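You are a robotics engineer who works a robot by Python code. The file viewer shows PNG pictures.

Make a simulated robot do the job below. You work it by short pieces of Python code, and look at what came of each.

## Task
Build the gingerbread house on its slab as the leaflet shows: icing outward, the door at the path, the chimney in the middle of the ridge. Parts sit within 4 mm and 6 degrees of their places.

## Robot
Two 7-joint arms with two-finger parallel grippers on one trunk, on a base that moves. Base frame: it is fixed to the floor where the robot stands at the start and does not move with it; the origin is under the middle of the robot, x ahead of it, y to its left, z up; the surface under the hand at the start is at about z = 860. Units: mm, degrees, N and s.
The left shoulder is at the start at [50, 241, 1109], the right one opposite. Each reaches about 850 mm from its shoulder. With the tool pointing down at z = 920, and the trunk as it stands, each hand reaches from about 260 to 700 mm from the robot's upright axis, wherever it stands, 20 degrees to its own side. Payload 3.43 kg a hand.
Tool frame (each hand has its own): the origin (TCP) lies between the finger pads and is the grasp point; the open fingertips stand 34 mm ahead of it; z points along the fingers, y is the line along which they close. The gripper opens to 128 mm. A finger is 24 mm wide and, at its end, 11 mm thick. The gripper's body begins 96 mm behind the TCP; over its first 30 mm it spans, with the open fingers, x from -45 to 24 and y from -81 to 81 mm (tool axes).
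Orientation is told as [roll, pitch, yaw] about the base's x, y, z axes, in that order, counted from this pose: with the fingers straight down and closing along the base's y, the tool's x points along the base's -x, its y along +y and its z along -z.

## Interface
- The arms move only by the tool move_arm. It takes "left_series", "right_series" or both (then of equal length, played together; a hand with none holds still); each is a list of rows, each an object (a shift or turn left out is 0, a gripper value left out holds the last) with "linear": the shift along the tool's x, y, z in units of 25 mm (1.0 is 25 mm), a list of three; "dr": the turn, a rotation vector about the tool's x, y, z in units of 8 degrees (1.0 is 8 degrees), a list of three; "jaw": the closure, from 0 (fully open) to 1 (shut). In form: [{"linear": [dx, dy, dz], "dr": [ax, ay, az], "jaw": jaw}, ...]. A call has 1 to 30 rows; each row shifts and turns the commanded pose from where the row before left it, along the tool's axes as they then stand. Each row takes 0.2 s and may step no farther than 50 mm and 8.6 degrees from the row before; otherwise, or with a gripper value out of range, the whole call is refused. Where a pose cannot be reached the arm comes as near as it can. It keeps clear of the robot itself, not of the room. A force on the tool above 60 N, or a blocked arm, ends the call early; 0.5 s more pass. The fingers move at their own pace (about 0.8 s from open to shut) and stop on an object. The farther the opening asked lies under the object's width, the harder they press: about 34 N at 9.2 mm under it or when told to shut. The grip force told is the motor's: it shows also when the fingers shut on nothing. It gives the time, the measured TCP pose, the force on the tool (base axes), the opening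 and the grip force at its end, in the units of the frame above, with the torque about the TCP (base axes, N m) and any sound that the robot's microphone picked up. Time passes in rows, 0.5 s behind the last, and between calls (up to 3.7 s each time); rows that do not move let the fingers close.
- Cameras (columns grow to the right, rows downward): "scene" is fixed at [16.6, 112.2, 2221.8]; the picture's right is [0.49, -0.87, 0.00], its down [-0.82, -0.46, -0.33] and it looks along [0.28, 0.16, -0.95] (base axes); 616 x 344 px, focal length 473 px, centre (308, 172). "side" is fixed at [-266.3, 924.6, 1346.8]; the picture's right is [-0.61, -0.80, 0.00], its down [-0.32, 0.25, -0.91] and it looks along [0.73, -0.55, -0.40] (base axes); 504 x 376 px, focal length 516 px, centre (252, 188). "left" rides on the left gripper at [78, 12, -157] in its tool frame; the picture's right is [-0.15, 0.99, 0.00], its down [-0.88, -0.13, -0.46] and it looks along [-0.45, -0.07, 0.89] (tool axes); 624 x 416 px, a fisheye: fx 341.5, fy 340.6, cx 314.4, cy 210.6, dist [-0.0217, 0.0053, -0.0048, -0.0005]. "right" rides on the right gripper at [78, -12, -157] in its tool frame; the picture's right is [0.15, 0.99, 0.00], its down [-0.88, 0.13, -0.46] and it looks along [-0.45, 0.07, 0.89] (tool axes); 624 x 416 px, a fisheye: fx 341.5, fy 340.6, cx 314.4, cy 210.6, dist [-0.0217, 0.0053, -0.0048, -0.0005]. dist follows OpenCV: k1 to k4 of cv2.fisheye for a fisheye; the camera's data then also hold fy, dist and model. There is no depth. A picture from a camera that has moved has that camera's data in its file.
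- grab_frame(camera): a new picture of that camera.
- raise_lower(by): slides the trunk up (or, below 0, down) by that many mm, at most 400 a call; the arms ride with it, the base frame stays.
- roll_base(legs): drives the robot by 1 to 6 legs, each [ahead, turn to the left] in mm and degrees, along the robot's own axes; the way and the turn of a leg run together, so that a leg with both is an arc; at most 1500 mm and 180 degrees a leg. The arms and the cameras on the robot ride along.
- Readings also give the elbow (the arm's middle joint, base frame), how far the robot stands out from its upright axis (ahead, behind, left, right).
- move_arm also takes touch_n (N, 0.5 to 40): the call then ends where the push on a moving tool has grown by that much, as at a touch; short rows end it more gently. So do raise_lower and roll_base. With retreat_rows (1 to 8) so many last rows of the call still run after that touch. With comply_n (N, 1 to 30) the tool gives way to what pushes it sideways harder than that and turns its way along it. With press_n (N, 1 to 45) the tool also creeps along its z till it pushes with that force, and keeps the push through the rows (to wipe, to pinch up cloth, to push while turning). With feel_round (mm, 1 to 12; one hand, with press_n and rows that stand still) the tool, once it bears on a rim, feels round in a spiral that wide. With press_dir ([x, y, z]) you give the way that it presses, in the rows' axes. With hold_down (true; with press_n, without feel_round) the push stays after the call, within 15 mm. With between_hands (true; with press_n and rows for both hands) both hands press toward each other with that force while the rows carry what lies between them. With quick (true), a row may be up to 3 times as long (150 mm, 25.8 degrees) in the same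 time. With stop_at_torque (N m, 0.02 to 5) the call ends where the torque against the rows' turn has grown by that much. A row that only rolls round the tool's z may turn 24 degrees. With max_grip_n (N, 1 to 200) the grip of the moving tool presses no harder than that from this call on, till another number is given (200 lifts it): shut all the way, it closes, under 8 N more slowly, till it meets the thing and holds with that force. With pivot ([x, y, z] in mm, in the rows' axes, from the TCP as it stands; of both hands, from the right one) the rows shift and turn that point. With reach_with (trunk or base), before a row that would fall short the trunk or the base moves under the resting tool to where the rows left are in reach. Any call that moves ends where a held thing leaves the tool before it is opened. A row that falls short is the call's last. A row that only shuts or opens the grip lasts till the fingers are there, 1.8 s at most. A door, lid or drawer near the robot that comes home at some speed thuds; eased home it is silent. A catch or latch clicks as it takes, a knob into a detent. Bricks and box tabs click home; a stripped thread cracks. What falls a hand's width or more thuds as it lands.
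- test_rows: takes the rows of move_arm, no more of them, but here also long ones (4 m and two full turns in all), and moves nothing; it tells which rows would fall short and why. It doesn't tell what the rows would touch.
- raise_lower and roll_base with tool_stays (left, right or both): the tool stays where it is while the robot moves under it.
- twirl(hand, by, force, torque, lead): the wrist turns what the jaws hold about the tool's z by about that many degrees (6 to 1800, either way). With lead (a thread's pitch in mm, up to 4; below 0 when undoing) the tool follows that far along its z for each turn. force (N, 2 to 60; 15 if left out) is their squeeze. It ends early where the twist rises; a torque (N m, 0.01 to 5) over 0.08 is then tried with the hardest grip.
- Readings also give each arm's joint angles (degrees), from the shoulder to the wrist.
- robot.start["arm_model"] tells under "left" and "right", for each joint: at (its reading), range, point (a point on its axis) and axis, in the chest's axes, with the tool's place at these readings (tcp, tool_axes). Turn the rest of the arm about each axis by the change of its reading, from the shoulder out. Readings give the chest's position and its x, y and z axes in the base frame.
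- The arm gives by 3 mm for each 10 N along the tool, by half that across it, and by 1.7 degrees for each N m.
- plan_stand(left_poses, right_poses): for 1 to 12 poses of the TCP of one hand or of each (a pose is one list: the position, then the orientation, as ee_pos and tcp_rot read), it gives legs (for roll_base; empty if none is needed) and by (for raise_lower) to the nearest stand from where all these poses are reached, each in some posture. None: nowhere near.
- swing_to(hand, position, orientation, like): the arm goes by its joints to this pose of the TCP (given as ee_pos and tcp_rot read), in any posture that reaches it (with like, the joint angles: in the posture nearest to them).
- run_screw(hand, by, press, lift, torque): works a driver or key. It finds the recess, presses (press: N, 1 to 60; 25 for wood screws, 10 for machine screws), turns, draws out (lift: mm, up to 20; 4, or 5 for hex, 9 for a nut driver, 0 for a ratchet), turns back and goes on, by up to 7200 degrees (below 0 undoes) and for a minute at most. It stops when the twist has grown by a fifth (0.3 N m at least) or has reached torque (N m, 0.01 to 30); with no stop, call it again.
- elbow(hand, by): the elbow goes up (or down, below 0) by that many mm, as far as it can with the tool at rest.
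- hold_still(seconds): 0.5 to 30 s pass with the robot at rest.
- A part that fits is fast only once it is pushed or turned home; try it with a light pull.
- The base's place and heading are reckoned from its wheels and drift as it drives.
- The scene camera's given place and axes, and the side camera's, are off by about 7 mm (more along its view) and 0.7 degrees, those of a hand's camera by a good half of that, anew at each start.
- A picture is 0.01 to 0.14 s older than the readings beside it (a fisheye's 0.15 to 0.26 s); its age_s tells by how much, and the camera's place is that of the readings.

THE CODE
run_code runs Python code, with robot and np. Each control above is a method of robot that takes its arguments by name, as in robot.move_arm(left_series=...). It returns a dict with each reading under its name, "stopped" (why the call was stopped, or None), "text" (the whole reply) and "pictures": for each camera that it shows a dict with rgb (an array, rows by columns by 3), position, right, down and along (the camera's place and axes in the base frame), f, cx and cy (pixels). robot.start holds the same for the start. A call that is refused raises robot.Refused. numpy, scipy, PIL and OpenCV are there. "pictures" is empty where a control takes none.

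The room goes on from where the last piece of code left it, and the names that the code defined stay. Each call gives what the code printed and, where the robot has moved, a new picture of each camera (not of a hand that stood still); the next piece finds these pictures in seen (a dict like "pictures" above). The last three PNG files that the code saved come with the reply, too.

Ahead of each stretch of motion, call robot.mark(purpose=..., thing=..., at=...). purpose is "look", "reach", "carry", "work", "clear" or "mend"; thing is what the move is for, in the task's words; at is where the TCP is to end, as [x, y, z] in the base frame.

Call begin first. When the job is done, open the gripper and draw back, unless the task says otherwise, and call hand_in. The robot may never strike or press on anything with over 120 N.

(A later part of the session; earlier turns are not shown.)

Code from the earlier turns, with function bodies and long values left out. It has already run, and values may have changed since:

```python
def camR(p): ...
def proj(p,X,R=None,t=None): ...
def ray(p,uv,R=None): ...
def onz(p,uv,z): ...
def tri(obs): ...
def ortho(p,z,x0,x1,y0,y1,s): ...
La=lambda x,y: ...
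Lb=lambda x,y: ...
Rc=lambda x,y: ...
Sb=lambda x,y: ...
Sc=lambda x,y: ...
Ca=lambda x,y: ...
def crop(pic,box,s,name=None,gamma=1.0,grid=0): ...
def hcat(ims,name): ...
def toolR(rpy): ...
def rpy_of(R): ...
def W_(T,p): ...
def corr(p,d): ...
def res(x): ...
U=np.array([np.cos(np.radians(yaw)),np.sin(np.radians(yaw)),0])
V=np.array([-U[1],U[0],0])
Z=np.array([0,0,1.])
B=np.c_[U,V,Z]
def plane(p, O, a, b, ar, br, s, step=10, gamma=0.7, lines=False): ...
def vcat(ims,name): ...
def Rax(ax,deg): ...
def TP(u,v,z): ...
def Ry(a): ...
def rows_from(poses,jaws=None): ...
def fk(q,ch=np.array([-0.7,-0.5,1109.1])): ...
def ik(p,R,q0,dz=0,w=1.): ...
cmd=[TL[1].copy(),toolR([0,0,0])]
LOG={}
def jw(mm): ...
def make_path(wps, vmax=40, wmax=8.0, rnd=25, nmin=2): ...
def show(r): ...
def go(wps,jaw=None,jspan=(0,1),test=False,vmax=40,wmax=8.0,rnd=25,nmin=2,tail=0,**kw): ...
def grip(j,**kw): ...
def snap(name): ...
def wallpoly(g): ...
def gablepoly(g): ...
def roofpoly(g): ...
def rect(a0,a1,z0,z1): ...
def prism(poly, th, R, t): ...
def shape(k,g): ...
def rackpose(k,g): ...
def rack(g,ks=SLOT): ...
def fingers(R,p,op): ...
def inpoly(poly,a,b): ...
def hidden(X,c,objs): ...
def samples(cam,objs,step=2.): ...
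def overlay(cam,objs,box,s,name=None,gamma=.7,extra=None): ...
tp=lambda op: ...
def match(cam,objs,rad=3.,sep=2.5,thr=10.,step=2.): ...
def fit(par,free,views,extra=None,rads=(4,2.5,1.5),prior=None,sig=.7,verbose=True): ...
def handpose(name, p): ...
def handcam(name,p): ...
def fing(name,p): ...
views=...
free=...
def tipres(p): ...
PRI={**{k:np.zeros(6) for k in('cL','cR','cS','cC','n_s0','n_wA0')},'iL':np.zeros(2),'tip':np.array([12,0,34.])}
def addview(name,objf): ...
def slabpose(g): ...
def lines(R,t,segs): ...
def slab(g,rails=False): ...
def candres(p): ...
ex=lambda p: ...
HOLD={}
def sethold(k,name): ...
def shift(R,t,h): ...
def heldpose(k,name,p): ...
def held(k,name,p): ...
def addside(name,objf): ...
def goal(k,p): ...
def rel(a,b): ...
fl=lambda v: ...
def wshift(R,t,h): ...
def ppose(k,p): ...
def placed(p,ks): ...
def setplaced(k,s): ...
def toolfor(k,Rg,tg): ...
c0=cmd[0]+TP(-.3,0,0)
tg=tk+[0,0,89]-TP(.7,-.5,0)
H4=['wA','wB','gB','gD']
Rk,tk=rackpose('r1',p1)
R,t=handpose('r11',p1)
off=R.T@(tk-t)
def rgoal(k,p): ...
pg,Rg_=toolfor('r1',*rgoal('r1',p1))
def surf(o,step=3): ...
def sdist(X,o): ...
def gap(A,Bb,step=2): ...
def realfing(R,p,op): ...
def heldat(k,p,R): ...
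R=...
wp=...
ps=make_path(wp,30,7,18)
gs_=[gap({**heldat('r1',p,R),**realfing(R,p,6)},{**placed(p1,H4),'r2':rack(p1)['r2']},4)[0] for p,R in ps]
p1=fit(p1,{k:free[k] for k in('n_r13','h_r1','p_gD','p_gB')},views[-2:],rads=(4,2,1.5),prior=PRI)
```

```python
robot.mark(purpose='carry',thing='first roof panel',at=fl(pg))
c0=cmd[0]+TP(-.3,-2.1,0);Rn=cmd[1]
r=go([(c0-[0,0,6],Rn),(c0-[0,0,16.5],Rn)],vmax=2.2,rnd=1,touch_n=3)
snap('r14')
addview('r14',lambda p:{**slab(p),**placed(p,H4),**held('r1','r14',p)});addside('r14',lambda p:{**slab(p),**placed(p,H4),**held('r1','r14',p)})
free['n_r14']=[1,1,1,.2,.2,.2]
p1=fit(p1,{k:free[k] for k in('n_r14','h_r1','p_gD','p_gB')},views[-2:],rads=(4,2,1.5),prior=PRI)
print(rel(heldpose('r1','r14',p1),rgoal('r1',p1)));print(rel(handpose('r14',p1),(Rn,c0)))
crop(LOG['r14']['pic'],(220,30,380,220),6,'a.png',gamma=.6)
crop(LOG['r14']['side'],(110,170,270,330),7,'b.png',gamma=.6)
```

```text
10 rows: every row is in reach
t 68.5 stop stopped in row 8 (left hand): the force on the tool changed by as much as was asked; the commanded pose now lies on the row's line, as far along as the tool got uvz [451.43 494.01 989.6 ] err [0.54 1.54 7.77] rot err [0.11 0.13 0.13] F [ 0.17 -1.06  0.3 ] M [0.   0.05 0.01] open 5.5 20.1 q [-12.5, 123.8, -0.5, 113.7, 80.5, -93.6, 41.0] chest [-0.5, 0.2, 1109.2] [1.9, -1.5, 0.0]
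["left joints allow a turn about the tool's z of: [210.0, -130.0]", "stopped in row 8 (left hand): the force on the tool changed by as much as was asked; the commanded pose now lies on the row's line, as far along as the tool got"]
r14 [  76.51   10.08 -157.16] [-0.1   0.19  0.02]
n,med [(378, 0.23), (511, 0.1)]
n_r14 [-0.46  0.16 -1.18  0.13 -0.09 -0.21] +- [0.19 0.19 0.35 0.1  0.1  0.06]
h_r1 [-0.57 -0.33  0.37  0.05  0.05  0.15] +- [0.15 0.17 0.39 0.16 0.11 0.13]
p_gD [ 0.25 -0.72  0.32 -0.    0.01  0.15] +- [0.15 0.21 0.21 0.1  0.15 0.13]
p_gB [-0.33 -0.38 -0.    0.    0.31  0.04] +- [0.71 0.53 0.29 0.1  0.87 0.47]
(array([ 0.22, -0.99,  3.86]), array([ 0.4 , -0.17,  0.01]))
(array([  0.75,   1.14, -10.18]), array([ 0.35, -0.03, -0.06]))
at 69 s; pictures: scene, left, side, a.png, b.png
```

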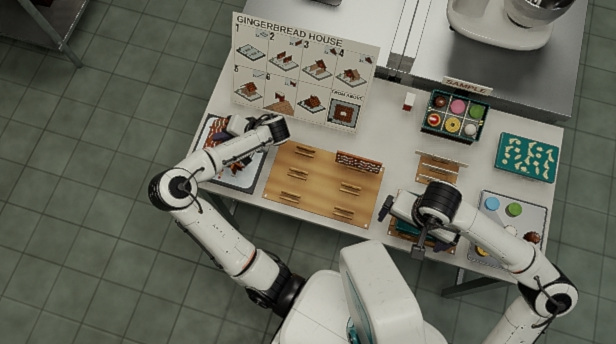

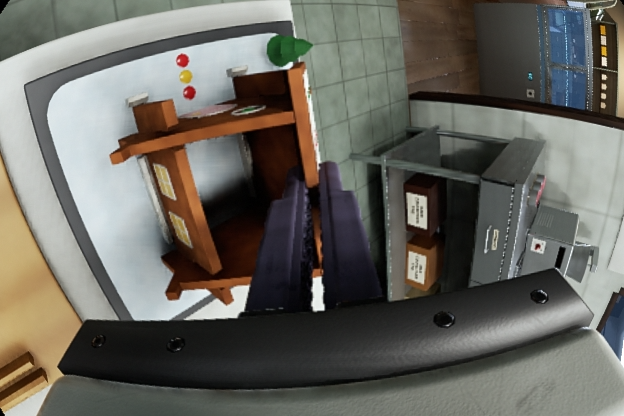

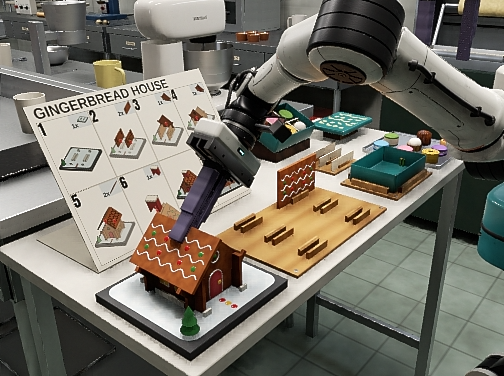

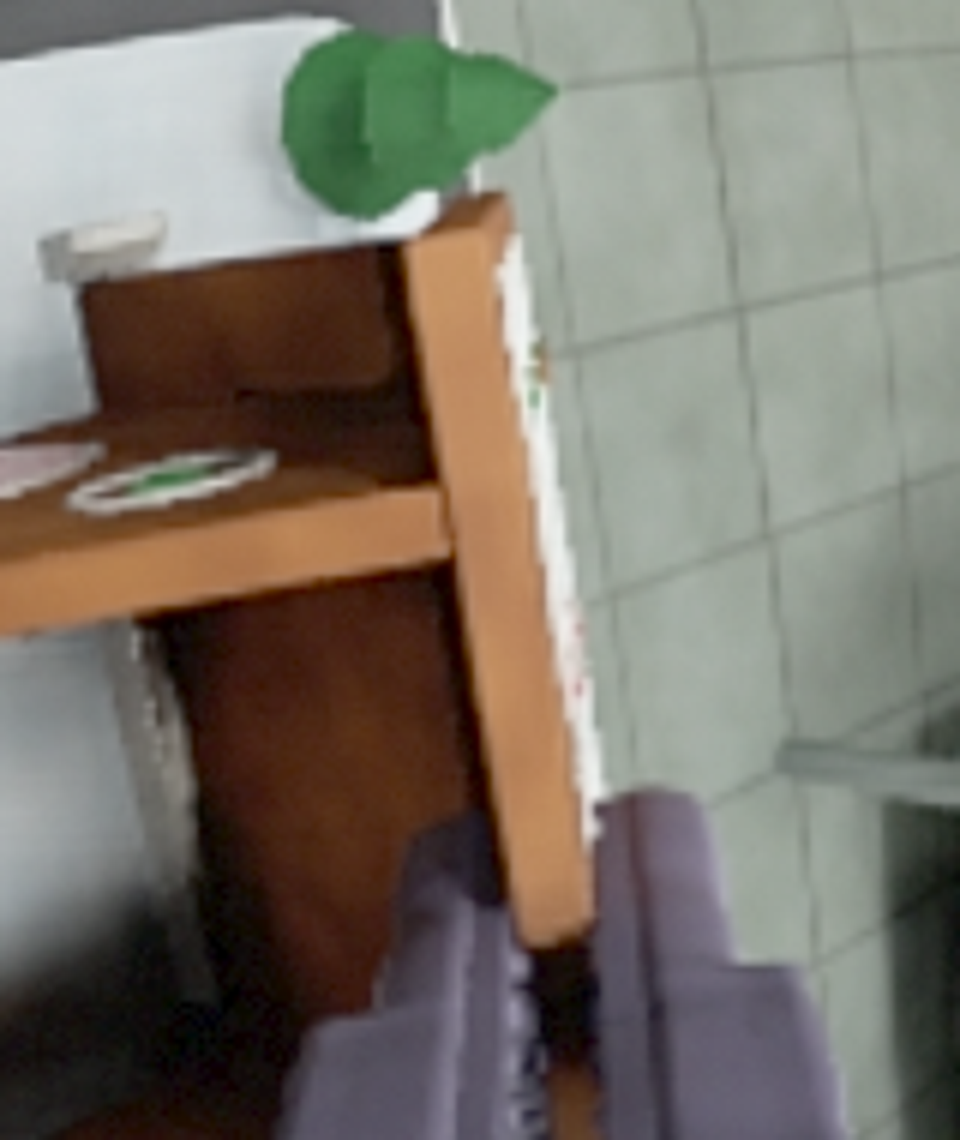

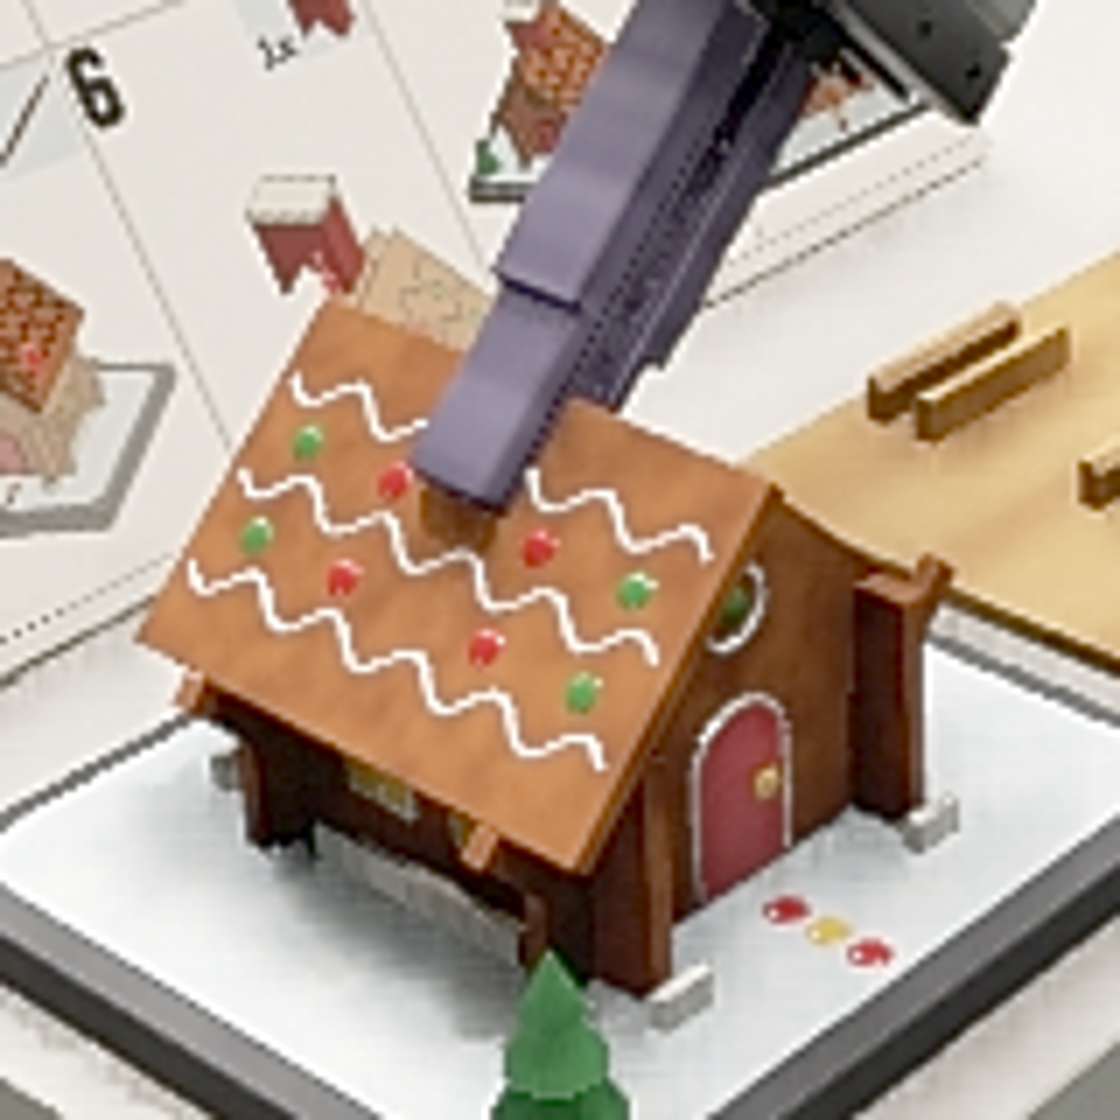

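```python
def gablepoly(g):
    s,w,W,H,l=g['gs'],g['sw'],g['gw'],g['gh'],g['gl'];k=g['lip']/2**.5;m=g['lm']
    h=[(s-w,0),(s-w,30.5),(s+w,30.5),(s+w,0),(W,0),(W,H-l-m-(l+m-W)),(l+k+m,H-l+k-m),(l+k,H-l+k),(l,H-l)]
    return np.array(h+[(0,H)]+[(-a,b) for a,b in h[::-1]])
p1['lm']=np.array(5.5);p1['gl']=np.array(61.8);free['lm']=2.
p1=fit(p1,{k:2. for k in('gl','lm','lip','gh','gw')},[views[i] for i in(1,2,4,9,10,12)],rads=(2,1.5))
overlay(*views[4](p1),(130,10,210,140),9,'a.png',gamma=.8)
print(rel(heldpose('r1','r14',p1),rgoal('r1',p1)))
```

```text
n,med [(421, 0.11), (757, 0.1), (383, 0.13), (276, 0.13), (542, 0.13), (509, 0.12)]
gl 61.9 +- 0.09
lm 5.46 +- 0.11
lip 8.97 +- 0.13
gh 105.19 +- 0.07
gw 57.72 +- 0.1
(array([0.21, 0.62, 2.27]), array([ 0.4 , -0.17,  0.01]))
at 69 s; pictures: a.png
```

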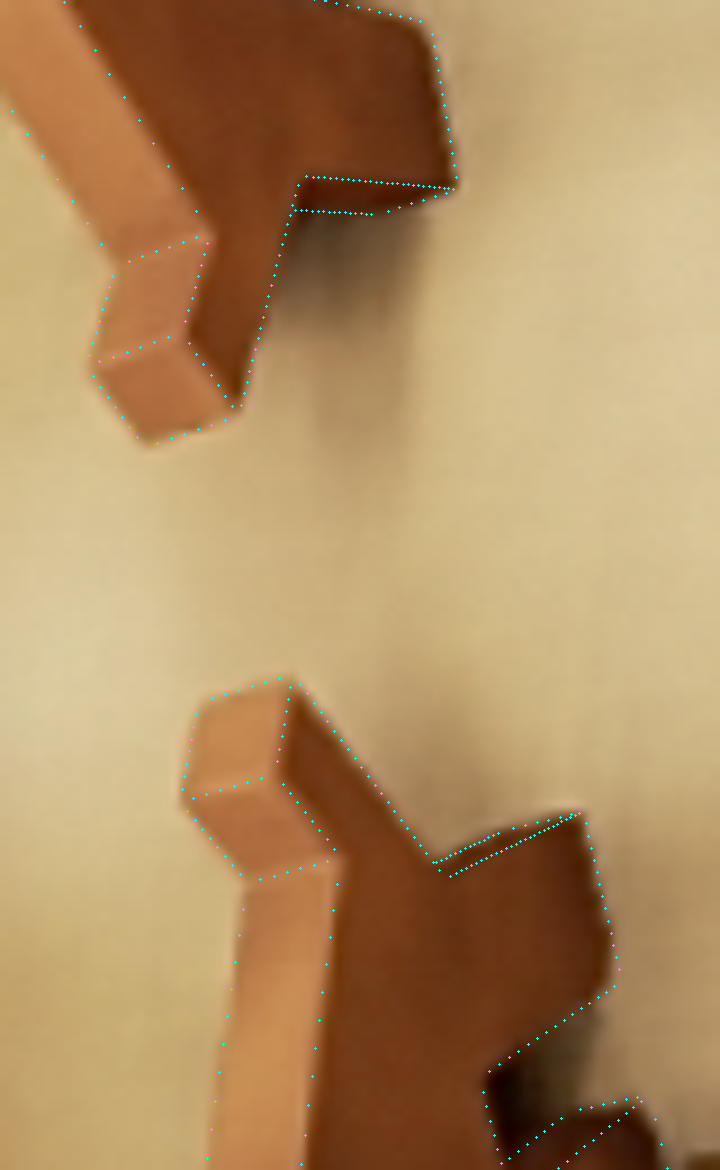

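```python
cmd[0]=np.array([c0[0],c0[1],988.4])
r=go([(cmd[0]+TP(0,-1.1,-1.4),cmd[1])],vmax=1.2,touch_n=3)
robot.mark(purpose='clear',thing='first roof panel',at=fl(cmd[0]-48*cmd[1][:,2]))
grip(jw(20))
r=go([(cmd[0]-48*cmd[1][:,2],cmd[1])],vmax=14,tail=1)
snap('r15')
H5=H4+['r1'];setplaced('r1',[2,2,2,1,1,1])
addview('r15',lambda p:{**slab(p),**placed(p,H5)});addside('r15',lambda p:{**slab(p),**placed(p,H5)})
free['n_r15']=[1,1,1,.2,.2,.2]
p1=fit(p1,{k:free[k] for k in('n_r15','p_r1','p_gD','p_gB')},views[-2:],rads=(4,2,1.5),prior=PRI)
overlay(*views[-2](p1),(120,0,450,310),3,'a.png',gamma=.8)
overlay(*views[-1](p1),(110,160,270,330),6,'b.png')
```

```text
t 69.8 stop stopped in row 2 (left hand): the force on the tool changed by as much as was asked; the commanded pose now lies on the row's line, as far along as the tool got uvz [450.64 491.83 988.2 ] err [-0.25  0.46  1.2 ] rot err [0.11 0.03 0.13] F [0.26 0.25 0.7 ] M [ 0.01 -0.02  0.02] open 5.5 20.6 q [-12.4, 123.8, -0.5, 113.9, 80.5, -93.7, 41.3] chest [-0.6, 0.3, 1109.3] [1.9, -1.5, 0.0]
["left joints allow a turn about the tool's z of: [210.0, -130.0]", "stopped in row 2 (left hand): the force on the tool changed by as much as was asked; the commanded pose now lies on the row's line, as far along as the tool got"]
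t 70.6 stop None uvz [451.52 493.48 987.2 ] err [ 0.88  1.65 -1.  ] rot err [0.11 0.03 0.13] F [-0.48  0.62 -1.4 ] M [ 0.02 -0.    0.02] open 19.4 0.2 q [-12.5, 123.7, -0.7, 113.7, 80.3, -93.5, 41.2] chest [-0.5, 0.2, 1109.3] [1.9, -1.5, 0.0]
["left joints allow a turn about the tool's z of: [210.0, -130.0]"]
7 rows: every row is in reach
t 72.1 stop None uvz [ 451.13  456.79 1021.9 ] err [ 0.5  -0.93 -0.07] rot err [ 0.11 -0.17  0.23] F [-0.08  0.12  0.6 ] M [0.01 0.01 0.02] open 19.4 0.1 q [-13.9, 128.3, 6.6, 114.1, 87.0, -97.4, 42.2] chest [-0.5, 0.2, 1109.3] [1.9, -1.5, 0.0]
["left joints allow a turn about the tool's z of: [210.0, -130.0]"]
r15 [  76.     10.1  -155.87] [0.05 0.06 0.27]
n,med [(318, 0.21), (522, 0.11)]
n_r15 [ 0.63  1.37  0.48  0.09 -0.14 -0.11] +- [0.3  0.53 0.56 0.16 0.11 0.07]
p_r1 [ 0.06 -0.55  1.72  0.59  0.    0.27] +- [0.21 0.18 0.18 0.18 0.16 0.15]
p_gD [ 0.71 -1.12  0.17  0.01 -0.01  0.  ] +- [0.19 0.29 0.22 0.1  0.18 0.15]
p_gB [ 0.92 -0.99  0.07 -0.    0.24  0.44] +- [0.44 0.51 0.29 0.1  0.83 0.35]
at 72 s; pictures: scene, left, side, a.png, b.png
```

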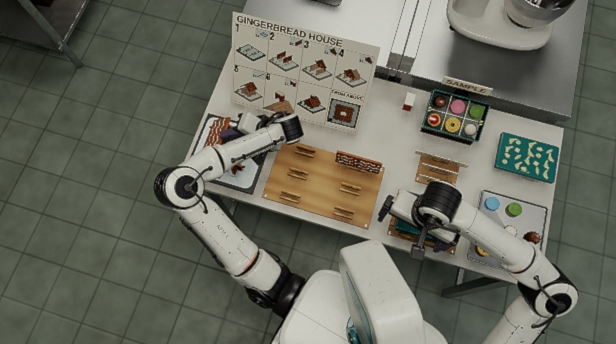

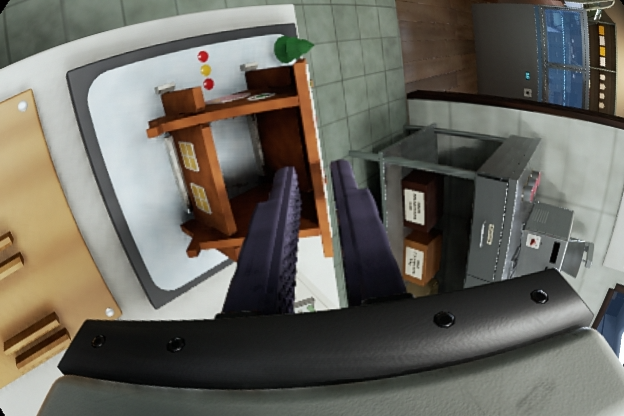

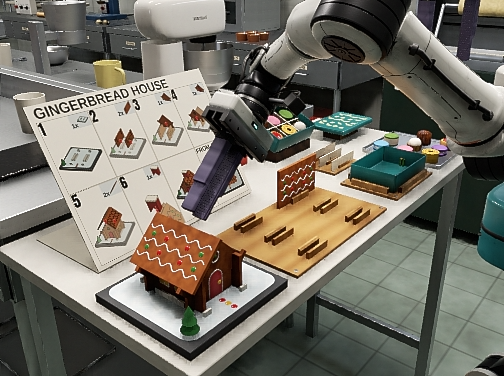

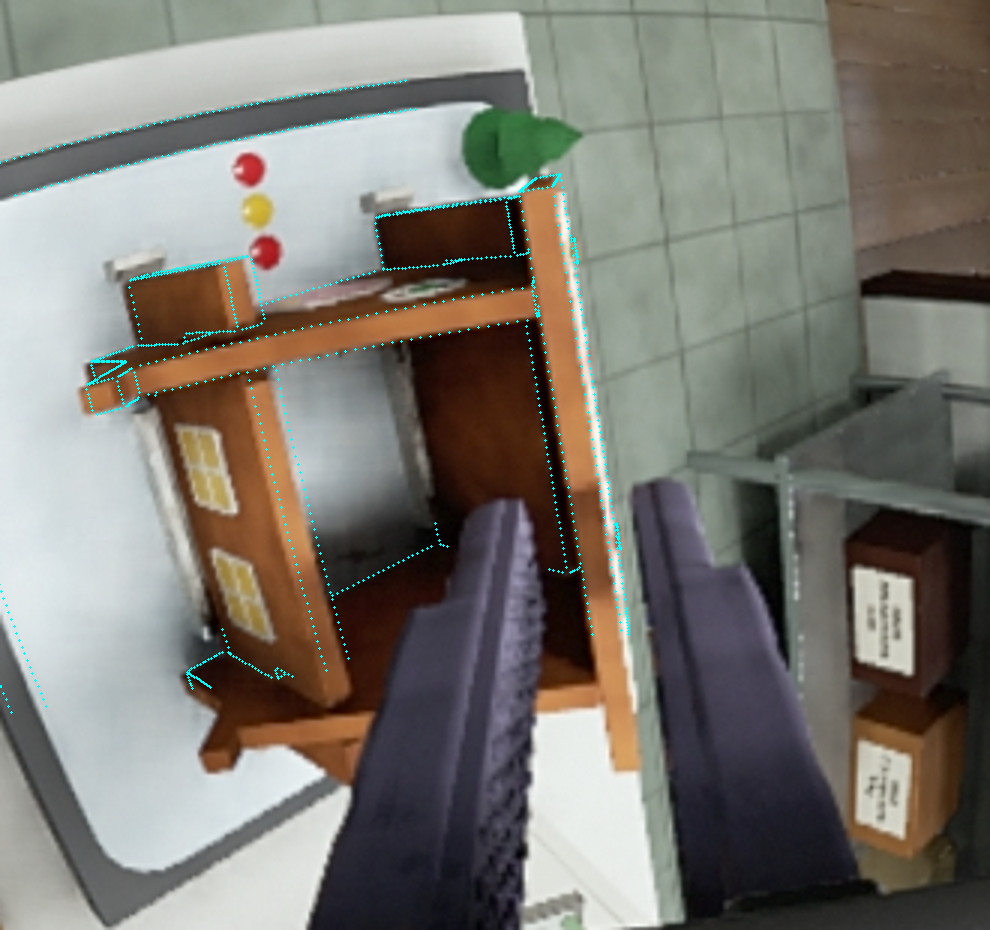

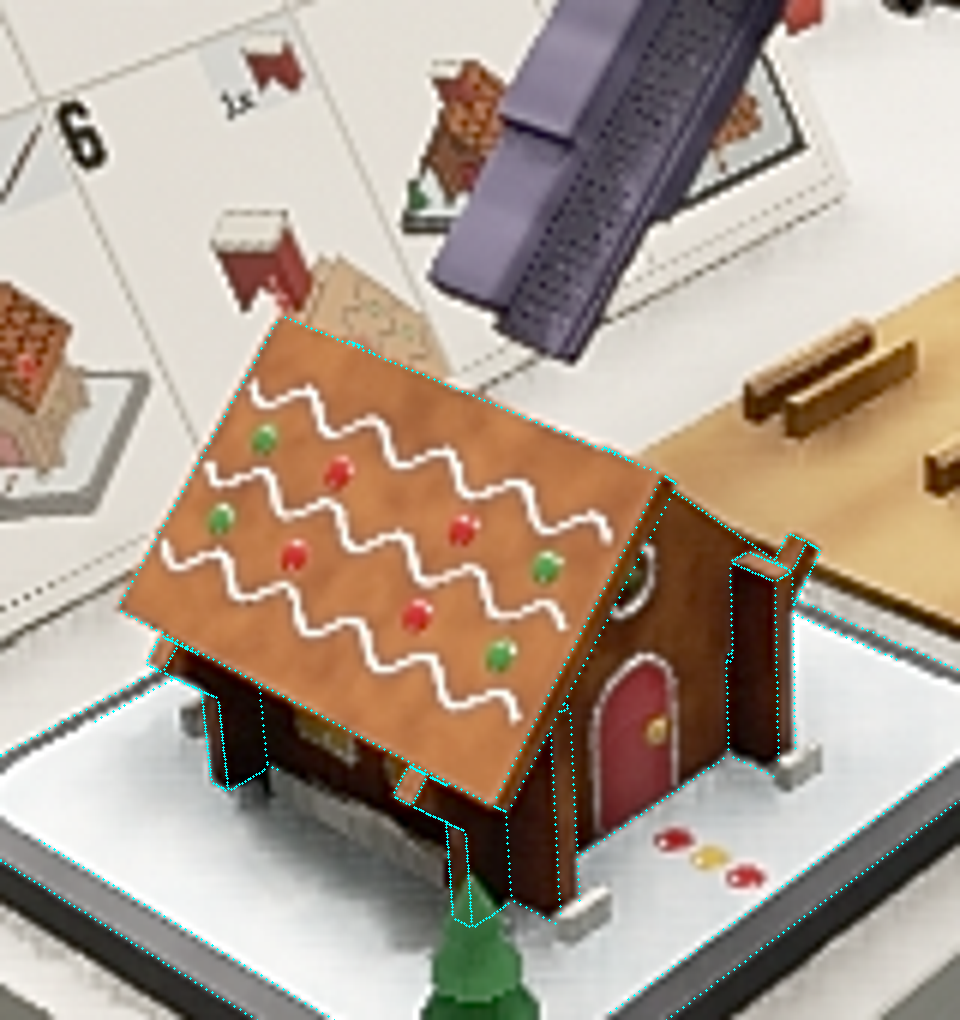

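```python
free['n_r15']=[1,4,4,.2,.2,.2];p1['n_r15']=np.array([0,3,-3,0,0,0.])
p1=fit(p1,{k:free[k] for k in('n_r15','p_r1','p_gD','p_gB')},views[-2:],rads=(4,2,1.5),prior=PRI)
Rk,tk=rackpose('r2',p1)
def r2grasp(phi,a1,s1):
    R=Rax(Z,float(p1['ry']))@Rax(U,phi-90)@Ry(-90)
    corner=tk+Rk@np.array([0,a1,87.5-s1]);return corner+12*R[:,0]-34*R[:,2],R
def r2goal(p):
    R,t=rgoal('r2',p);return R,t+[0,0,1.2]
p1['h_r2']=np.zeros(6)
for phi,a1,s1 in[(60,52,44),(60,51.5,45),(63,51.5,46),(55,51.5,42)]:
    tg,Rt=r2grasp(phi,a1,s1);HOLD['r2']=(Rt.T@Rk,Rt.T@(tk-tg));pg,Rg_=toolfor('r2',*r2goal(p1));print(phi,tg@B,pg@B)
    for off,op in[((0,0,0),6),((0,0,0),18),((0,-4,10),6),((0,-12,20),6),((0,-20,32),6)]:
        f=realfing(Rg_,pg+TP(*off),op);print(off,op,[gap(f,placed(p1,[k]),1.5) for k in('gD','wB','wA','r1')])
```

```text
n,med [(429, 0.15), (523, 0.12)]
n_r15 [ 0.5   5.03 -2.64 -0.19 -0.07 -0.14] +- [0.24 0.24 0.29 0.1  0.1  0.06]
p_r1 [-0.07 -0.68  1.58  0.24  0.03  0.18] +- [0.22 0.19 0.18 0.14 0.16 0.15]
p_gD [ 0.21 -0.79  0.4   0.01 -0.09 -0.03] +- [0.16 0.18 0.2  0.1  0.16 0.14]
p_gB [-0.21 -0.72 -0.02  0.01  0.53 -0.01] +- [0.31 0.32 0.27 0.1  0.79 0.32]
60 [522.38 188.63 935.84] [370.82 475.4  972.01]
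(0, 0, 0) 6 [(3.7, 'f1', 'gD'), (6.2, 'f1', 'wB'), (40.1, 'g1', 'wA'), (8.2, 'g1', 'r1')]
(0, 0, 0) 18 [(3.7, 'f1', 'gD'), (6.2, 'f1', 'wB'), (34.2, 'g1', 'wA'), (8.2, 'g1', 'r1')]
(0, -4, 10) 6 [(3.7, 'f1', 'gD'), (12.1, 'f1', 'wB'), (49.6, 'g1', 'wA'), (6.1, 'g1', 'r1')]
(0, -12, 20) 6 [(13.0, 'f1', 'gD'), (21.3, 'f1', 'wB'), (62.2, 'g1', 'wA'), (7.3, 'g1', 'r1')]
(0, -20, 32) 6 [(26.9, 'f1', 'gD'), (34.0, 'f1', 'wB'), (76.3, 'g1', 'wA'), (19.5, 'g1', 'r1')]
60 [522.39 188.13 934.84] [371.33 474.7  971.3 ]
(0, 0, 0) 6 [(3.2, 'f1', 'gD'), (5.1, 'f1', 'wB'), (40.1, 'g1', 'wA'), (8.2, 'g1', 'r1')]
(0, 0, 0) 18 [(3.2, 'f1', 'gD'), (5.1, 'f1', 'wB'), (34.2, 'g1', 'wA'), (8.2, 'g1', 'r1')]
(0, -4, 10) 6 [(3.2, 'f1', 'gD'), (11.2, 'f1', 'wB'), (49.6, 'g1', 'wA'), (6.1, 'g1', 'r1')]
(0, -12, 20) 6 [(12.9, 'f1', 'gD'), (20.5, 'f1', 'wB'), (62.2, 'g1', 'wA'), (7.3, 'g1', 'r1')]
(0, -20, 32) 6 [(26.8, 'f1', 'gD'), (33.5, 'f1', 'wB'), (76.3, 'g1', 'wA'), (19.5, 'g1', 'r1')]
63 [522.39 186.86 935.24] [372.59 474.98 971.58]
(0, 0, 0) 6 [(3.2, 'f1', 'gD'), (5.2, 'f1', 'wB'), (39.8, 'g1', 'wA'), (6.2, 'g1', 'r1')]
(0, 0, 0) 18 [(3.2, 'f1', 'gD'), (5.2, 'f1', 'wB'), (33.9, 'g1', 'wA'), (6.2, 'g1', 'r1')]
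(0, -4, 10) 6 [(3.2, 'f1', 'gD'), (11.3, 'f1', 'wB'), (49.4, 'g1', 'wA'), (4.3, 'g1', 'r1')]
(0, -12, 20) 6 [(12.9, 'f1', 'gD'), (20.8, 'f1', 'wB'), (62.1, 'g1', 'wA'), (6.2, 'g1', 'r1')]
(0, -20, 32) 6 [(25.7, 'g1', 'gD'), (33.6, 'f1', 'wB'), (76.2, 'g1', 'wA'), (19.2, 'g1', 'r1')]
55 [522.38 190.07 935.37] [369.39 475.06 971.67]
(0, 0, 0) 6 [(3.2, 'f1', 'gD'), (6.0, 'f1', 'wB'), (40.5, 'g1', 'wA'), (10.6, 'g1', 'r1')]
(0, 0, 0) 18 [(3.2, 'f1', 'gD'), (6.0, 'f1', 'wB'), (34.6, 'g1', 'wA'), (10.6, 'g1', 'r1')]
(0, -4, 10) 6 [(3.2, 'f1', 'gD'), (11.7, 'f1', 'wB'), (49.8, 'g1', 'wA'), (8.1, 'g1', 'r1')]
(0, -12, 20) 6 [(12.9, 'f1', 'gD'), (20.9, 'f1', 'wB'), (62.4, 'g1', 'wA'), (8.8, 'g1', 'r1')]
(0, -20, 32) 6 [(26.8, 'f1', 'gD'), (33.8, 'f1', 'wB'), (76.5, 'g1', 'wA'), (19.9, 'g1', 'r1')]
at 72 s; pictures: none, as the robot has not moved
```

```python
tg,Rt=r2grasp(60,51.7,45)
robot.mark(purpose='reach',thing='second roof panel',at=fl(tg))
wp=[(TP(462,420,1045),Rax(U,35)@Ry(-8)),(TP(515,265,1020),Rax(U,-22)@Ry(-80)),(tg-50*Rt[:,2]+8*V,Rt),(tg-12*Rt[:,2],Rt)]
ps=make_path(wp,30,7,20)
gs_=[gap(realfing(R,p,36),{**placed(p1,H5),'r2':rack(p1)['r2']},4)[0] for p,R in ps];print(gs_);assert min(gs_)>10
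r=go(wp,jaw=jw(36),jspan=(.1,.5),vmax=30,wmax=7,rnd=20,tail=2)
snap('r20')
addview('r20',lambda p:rack(p,['r2']));free['n_r20']=[1,1,1,.2,.2,.2]
p1=fit(p1,{k:free[k] for k in('n_r20',)},views[-1:],rads=(4,2,1.5),prior=PRI)
print(rel(handpose('r20',p1),cmd[::-1]))
c,o=views[-1](p1);overlay(c,{k.strip('_') if 'rail' in k else k:v for k,v in o.items()},(100,0,430,310),3,'a.png',gamma=.8)
R,t=handpose('r20',p1);overlay(corr(LOG['r20']['side'],p1['cS']),{**rack(p1,['r2']),**realfing(R,t,36)},(230,110,340,220),9,'b.png')
```

```text
[23.8, 29.7, 44.1, 54.8, 64.0, 71.6, 76.2, 82.1, 87.9, 90.8, 97.1, 106.1, 115.9, 104.8, 94.2, 79.0, 63.2, 40.1, 19.4, 14.7, 14.7]
22 rows: every row is in reach
t 76.6 stop None uvz [522.03 194.   946.1 ] err [-0.33 -0.32  0.87] rot err [-0.    0.09 -0.16] F [-0.05 -0.71 -0.4 ] M [-0.01  0.    0.01] open 35.3 0.1 q [-43.6, 115.8, 37.0, 97.6, 134.6, -62.9, -63.8] chest [-0.6, 0.3, 1109.3] [1.9, -1.5, 0.0]
["left joints allow a turn about the tool's z of: [110.0, -250.0]"]
r20 [  77.71   11.81 -156.43] [0.02 0.07 0.16]
n,med [(57, 0.17)]
n_r20 [ 0.49  0.17 -0.3   0.01  0.06 -0.12] +- [0.14 0.72 0.77 0.19 0.15 0.13]
(array([ 0.27, -0.17,  0.31]), array([ 0.04,  0.05, -0.27]))
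at 77 s; pictures: scene, left, side, a.png, b.png
```

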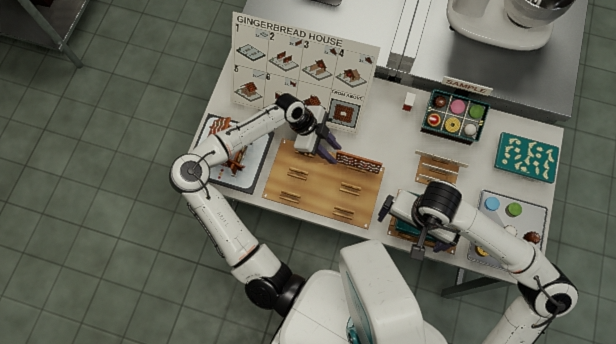

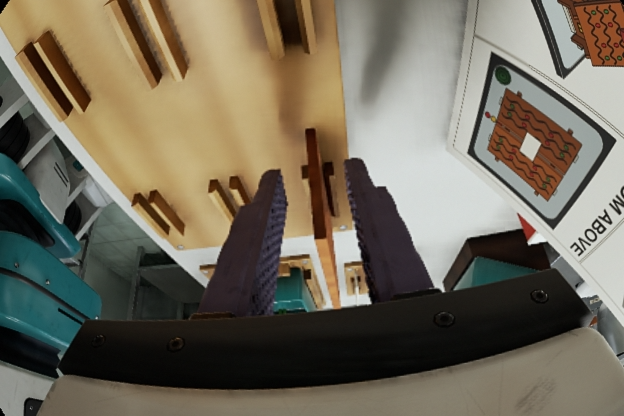

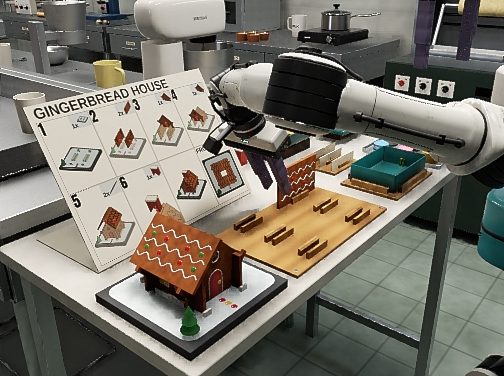

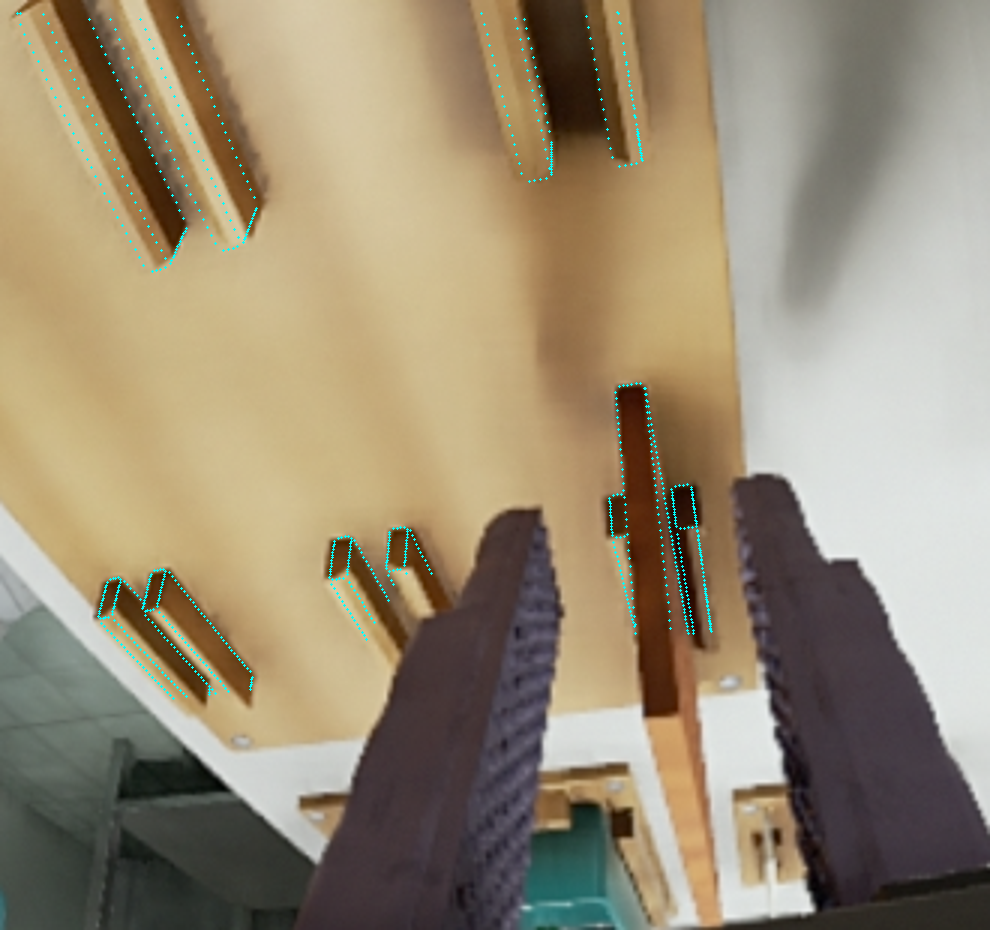

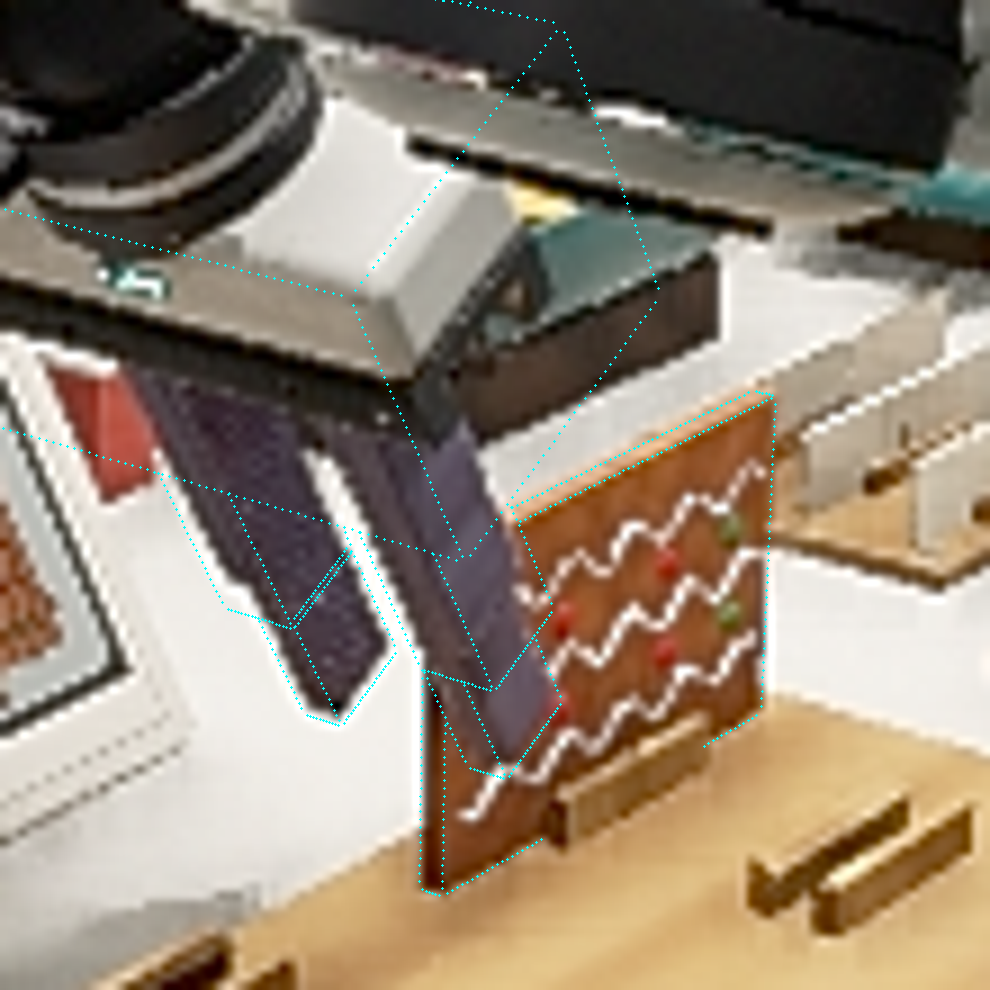

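```python
r=go([(tg-.4*V,Rax(Z,.15)@Rt)],vmax=6)
r=grip(1.0,max_grip_n=25)
snap('r21')
addview('r21',lambda p:rack(p,['r2']));free['n_r21']=[.7,.7,.7,.15,.15,.15]
p1=fit(p1,{k:free[k] for k in('n_r21',)},views[-1:],rads=(3,2,1.5),prior=PRI)
print(rel(handpose('r21',p1),cmd[::-1]))
sethold('r2','r21');free['h_r2']=[1.5,1,1.5,1.5,1.5,1.5];print(HOLD['r2'])
pg,Rg_=toolfor('r2',*r2goal(p1));print(pg@B,B.T@Rg_)
wp=[(cmd[0]+[0,0,40],cmd[1]),(TP(495,230,1000),Rax(U,-6)@Rax(Z,15)@Rt),(pg+TP(-6,-62,52),Rg_),(pg+TP(-1,-8,13),Rg_)]
ps=go(wp,vmax=24,wmax=6,rnd=18,tail=2,test=True)
for p,R in ps: print((p@B).round(0),gap(heldat('r2',p,R),placed(p1,H5),4),gap(realfing(R,p,6),placed(p1,H5),4),heldat('r2',p,R)['r2']['V'][:,2].min().round())
```

```text
t 77.5 stop None uvz [523.65 187.49 933.2 ] err [ 1.27 -0.43 -1.64] rot err [-0.    0.09 -0.31] F [-0.09 -0.39  0.  ] M [-0.01  0.02  0.02] open 35.3 0.0 q [-45.4, 116.5, 37.0, 98.0, 134.5, -60.8, -63.9] chest [-0.5, 0.3, 1109.3] [1.9, -1.5, 0.0]
["left joints allow a turn about the tool's z of: [110.0, -250.0]"]
t 79.6 stop None uvz [523.51 187.32 933.3 ] err [ 1.13 -0.61 -1.54] rot err [-0.    0.09 -0.31] F [-0.33 -0.54  0.  ] M [-0.   -0.02  0.05] open 4.7 19.4 q [-45.4, 116.5, 37.0, 98.0, 134.5, -60.8, -63.9] chest [-0.5, 0.3, 1109.3] [1.9, -1.5, 0.0]
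["left joints allow a turn about the tool's z of: [110.0, -250.0]"]
r21 [  77.71   10.75 -157.93] [0.02 0.1  0.13]
n,med [(10, 0.09)]
n_r21 [-0.83 -0.1   0.17 -0.01  0.03 -0.01] +- [0.23 0.53 0.54 0.15 0.15 0.15]
(array([-0.08, -0.35, -0.98]), array([ 0.01,  0.03, -0.28]))
(array([[ 0.  ,  0.87, -0.5 ],
       [ 1.  , -0.  , -0.  ],
       [-0.  , -0.5 , -0.87]]), array([-35.38,   0.3 ,  95.42]))
[371.88 473.94 970.67] [[-0.86 -0.    0.5 ]
 [-0.36  0.71 -0.61]
 [-0.35 -0.71 -0.61]]
25 rows: every row is in reach
[522. 188. 935.] (242.9, 'r2', 'gB') (161.8, 'body', 'gB') 870.0
[522. 188. 944.] (242.9, 'r2', 'gB') (166.5, 'body', 'gB') 879.0
[522. 188. 962.] (242.6, 'r2', 'gB') (175.9, 'body', 'gB') 897.0
[517. 196. 979.] (235.8, 'r2', 'gB') (178.4, 'body', 'gB') 914.0
[507. 211. 989.] (222.2, 'r2', 'gB') (168.8, 'body', 'gB') 924.0
[498. 225. 996.] (209.8, 'r2', 'gB') (156.9, 'body', 'gB') 933.0
[ 488.  239. 1001.] (198.0, 'r2', 'gB') (141.7, 'body', 'gB') 938.0
[ 479.  253. 1003.] (186.8, 'r2', 'gB') (124.8, 'body', 'gB') 940.0
[ 470.  266. 1004.] (176.7, 'r2', 'gB') (106.9, 'body', 'gB') 943.0
[ 461.  279. 1006.] (167.2, 'r2', 'gB') (91.7, 'body', 'gB') 945.0
[ 451.  291. 1008.] (158.4, 'r2', 'gB') (79.4, 'body', 'r1') 947.0
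[ 442.  304. 1009.] (148.8, 'r2', 'gD') (65.6, 'body', 'r1') 950.0
[ 433.  317. 1011.] (136.7, 'r2', 'gD') (53.2, 'body', 'r1') 953.0
[ 424.  330. 1012.] (125.3, 'r2', 'gD') (40.7, 'body', 'gD') 956.0
[ 415.  343. 1014.] (114.7, 'r2', 'gD') (32.3, 'body', 'r1') 959.0
[ 406.  356. 1016.] (105.0, 'r2', 'gD') (30.3, 'body', 'r1') 961.0
[ 397.  369. 1017.] (96.5, 'r2', 'gD') (35.9, 'body', 'r1') 964.0
[ 387.  382. 1019.] (88.8, 'r2', 'gD') (44.0, 'body', 'r1') 967.0
[ 378.  394. 1020.] (82.4, 'r2', 'gD') (54.7, 'body', 'r1') 970.0
[ 370.  409. 1020.] (72.5, 'r2', 'gD') (65.2, 'g1', 'r1') 971.0
[ 367.  425. 1013.] (56.7, 'r2', 'gD') (49.8, 'g1', 'r1') 965.0
[ 369.  443. 1000.] (34.2, 'r2', 'gD') (27.5, 'g1', 'r1') 952.0
[370. 458. 989.] (15.9, 'r2', 'gD') (10.9, 'g1', 'r1') 941.0
[371. 466. 984.] (7.6, 'r2', 'gD') (6.1, 'f1', 'gD') 935.0
at 80 s; pictures: scene, left, side
```

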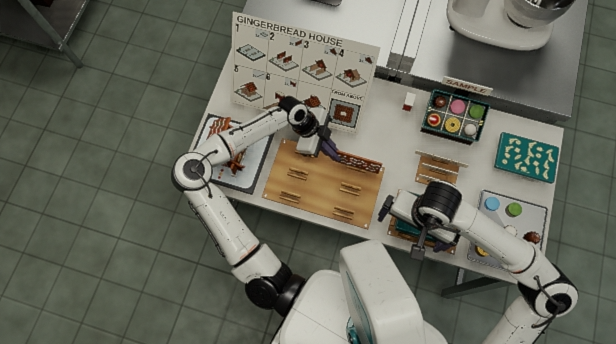

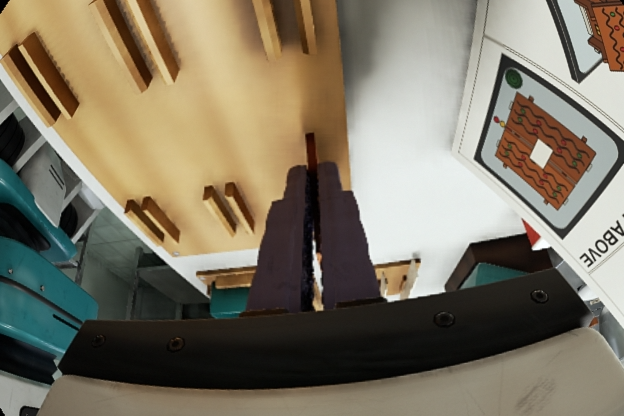

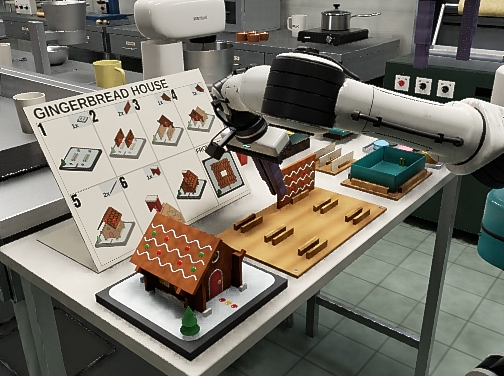

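```python
robot.mark(purpose='carry',thing='second roof panel',at=fl(pg))
r=go([(cmd[0]+[0,0,32],cmd[1])],vmax=10,tail=2)
snap('r22')
addview('r22',lambda p:held('r2','r22',p));addside('r22',lambda p:{**held('r2','r22',p)});free['n_r22']=[.5,.5,.5,.1,.1,.1]
p1=fit(p1,{k:free[k] for k in('n_r22','h_r2')},views[-2:],rads=(4,2,1.5),prior=PRI)
overlay(*views[-1](p1),(230,100,340,210),9,'b.png')
hcat([crop(LOG[k]['pic'],(290,120,340,320),5,gamma=.6) for k in('r21','r22')],'a.png')
```

```text
t 80.9 stop None uvz [524.23 187.78 967.1 ] err [ 1.84 -0.15  0.26] rot err [-0.    0.09 -0.31] F [-0.35  0.28 -0.5 ] M [0.07 0.06 0.04] open 4.7 19.6 q [-42.0, 117.1, 38.2, 96.8, 135.7, -65.0, -62.4] chest [-0.5, 0.3, 1109.3] [1.9, -1.5, 0.0]
["left joints allow a turn about the tool's z of: [110.0, -250.0]"]
r22 [  78.87   11.23 -156.52] [0.07 0.17 0.11]
n,med [(10, 0.31), (72, 0.09)]
n_r22 [-0.12 -0.22  0.25 -0.02  0.   -0.  ] +- [0.47 0.49 0.45 0.1  0.1  0.1 ]
h_r2 [-0.01 -0.1   0.42 -0.26 -0.05 -0.25] +- [0.52 0.65 0.65 0.48 0.7  0.37]
at 81 s; pictures: scene, left, side, b.png, a.png
```

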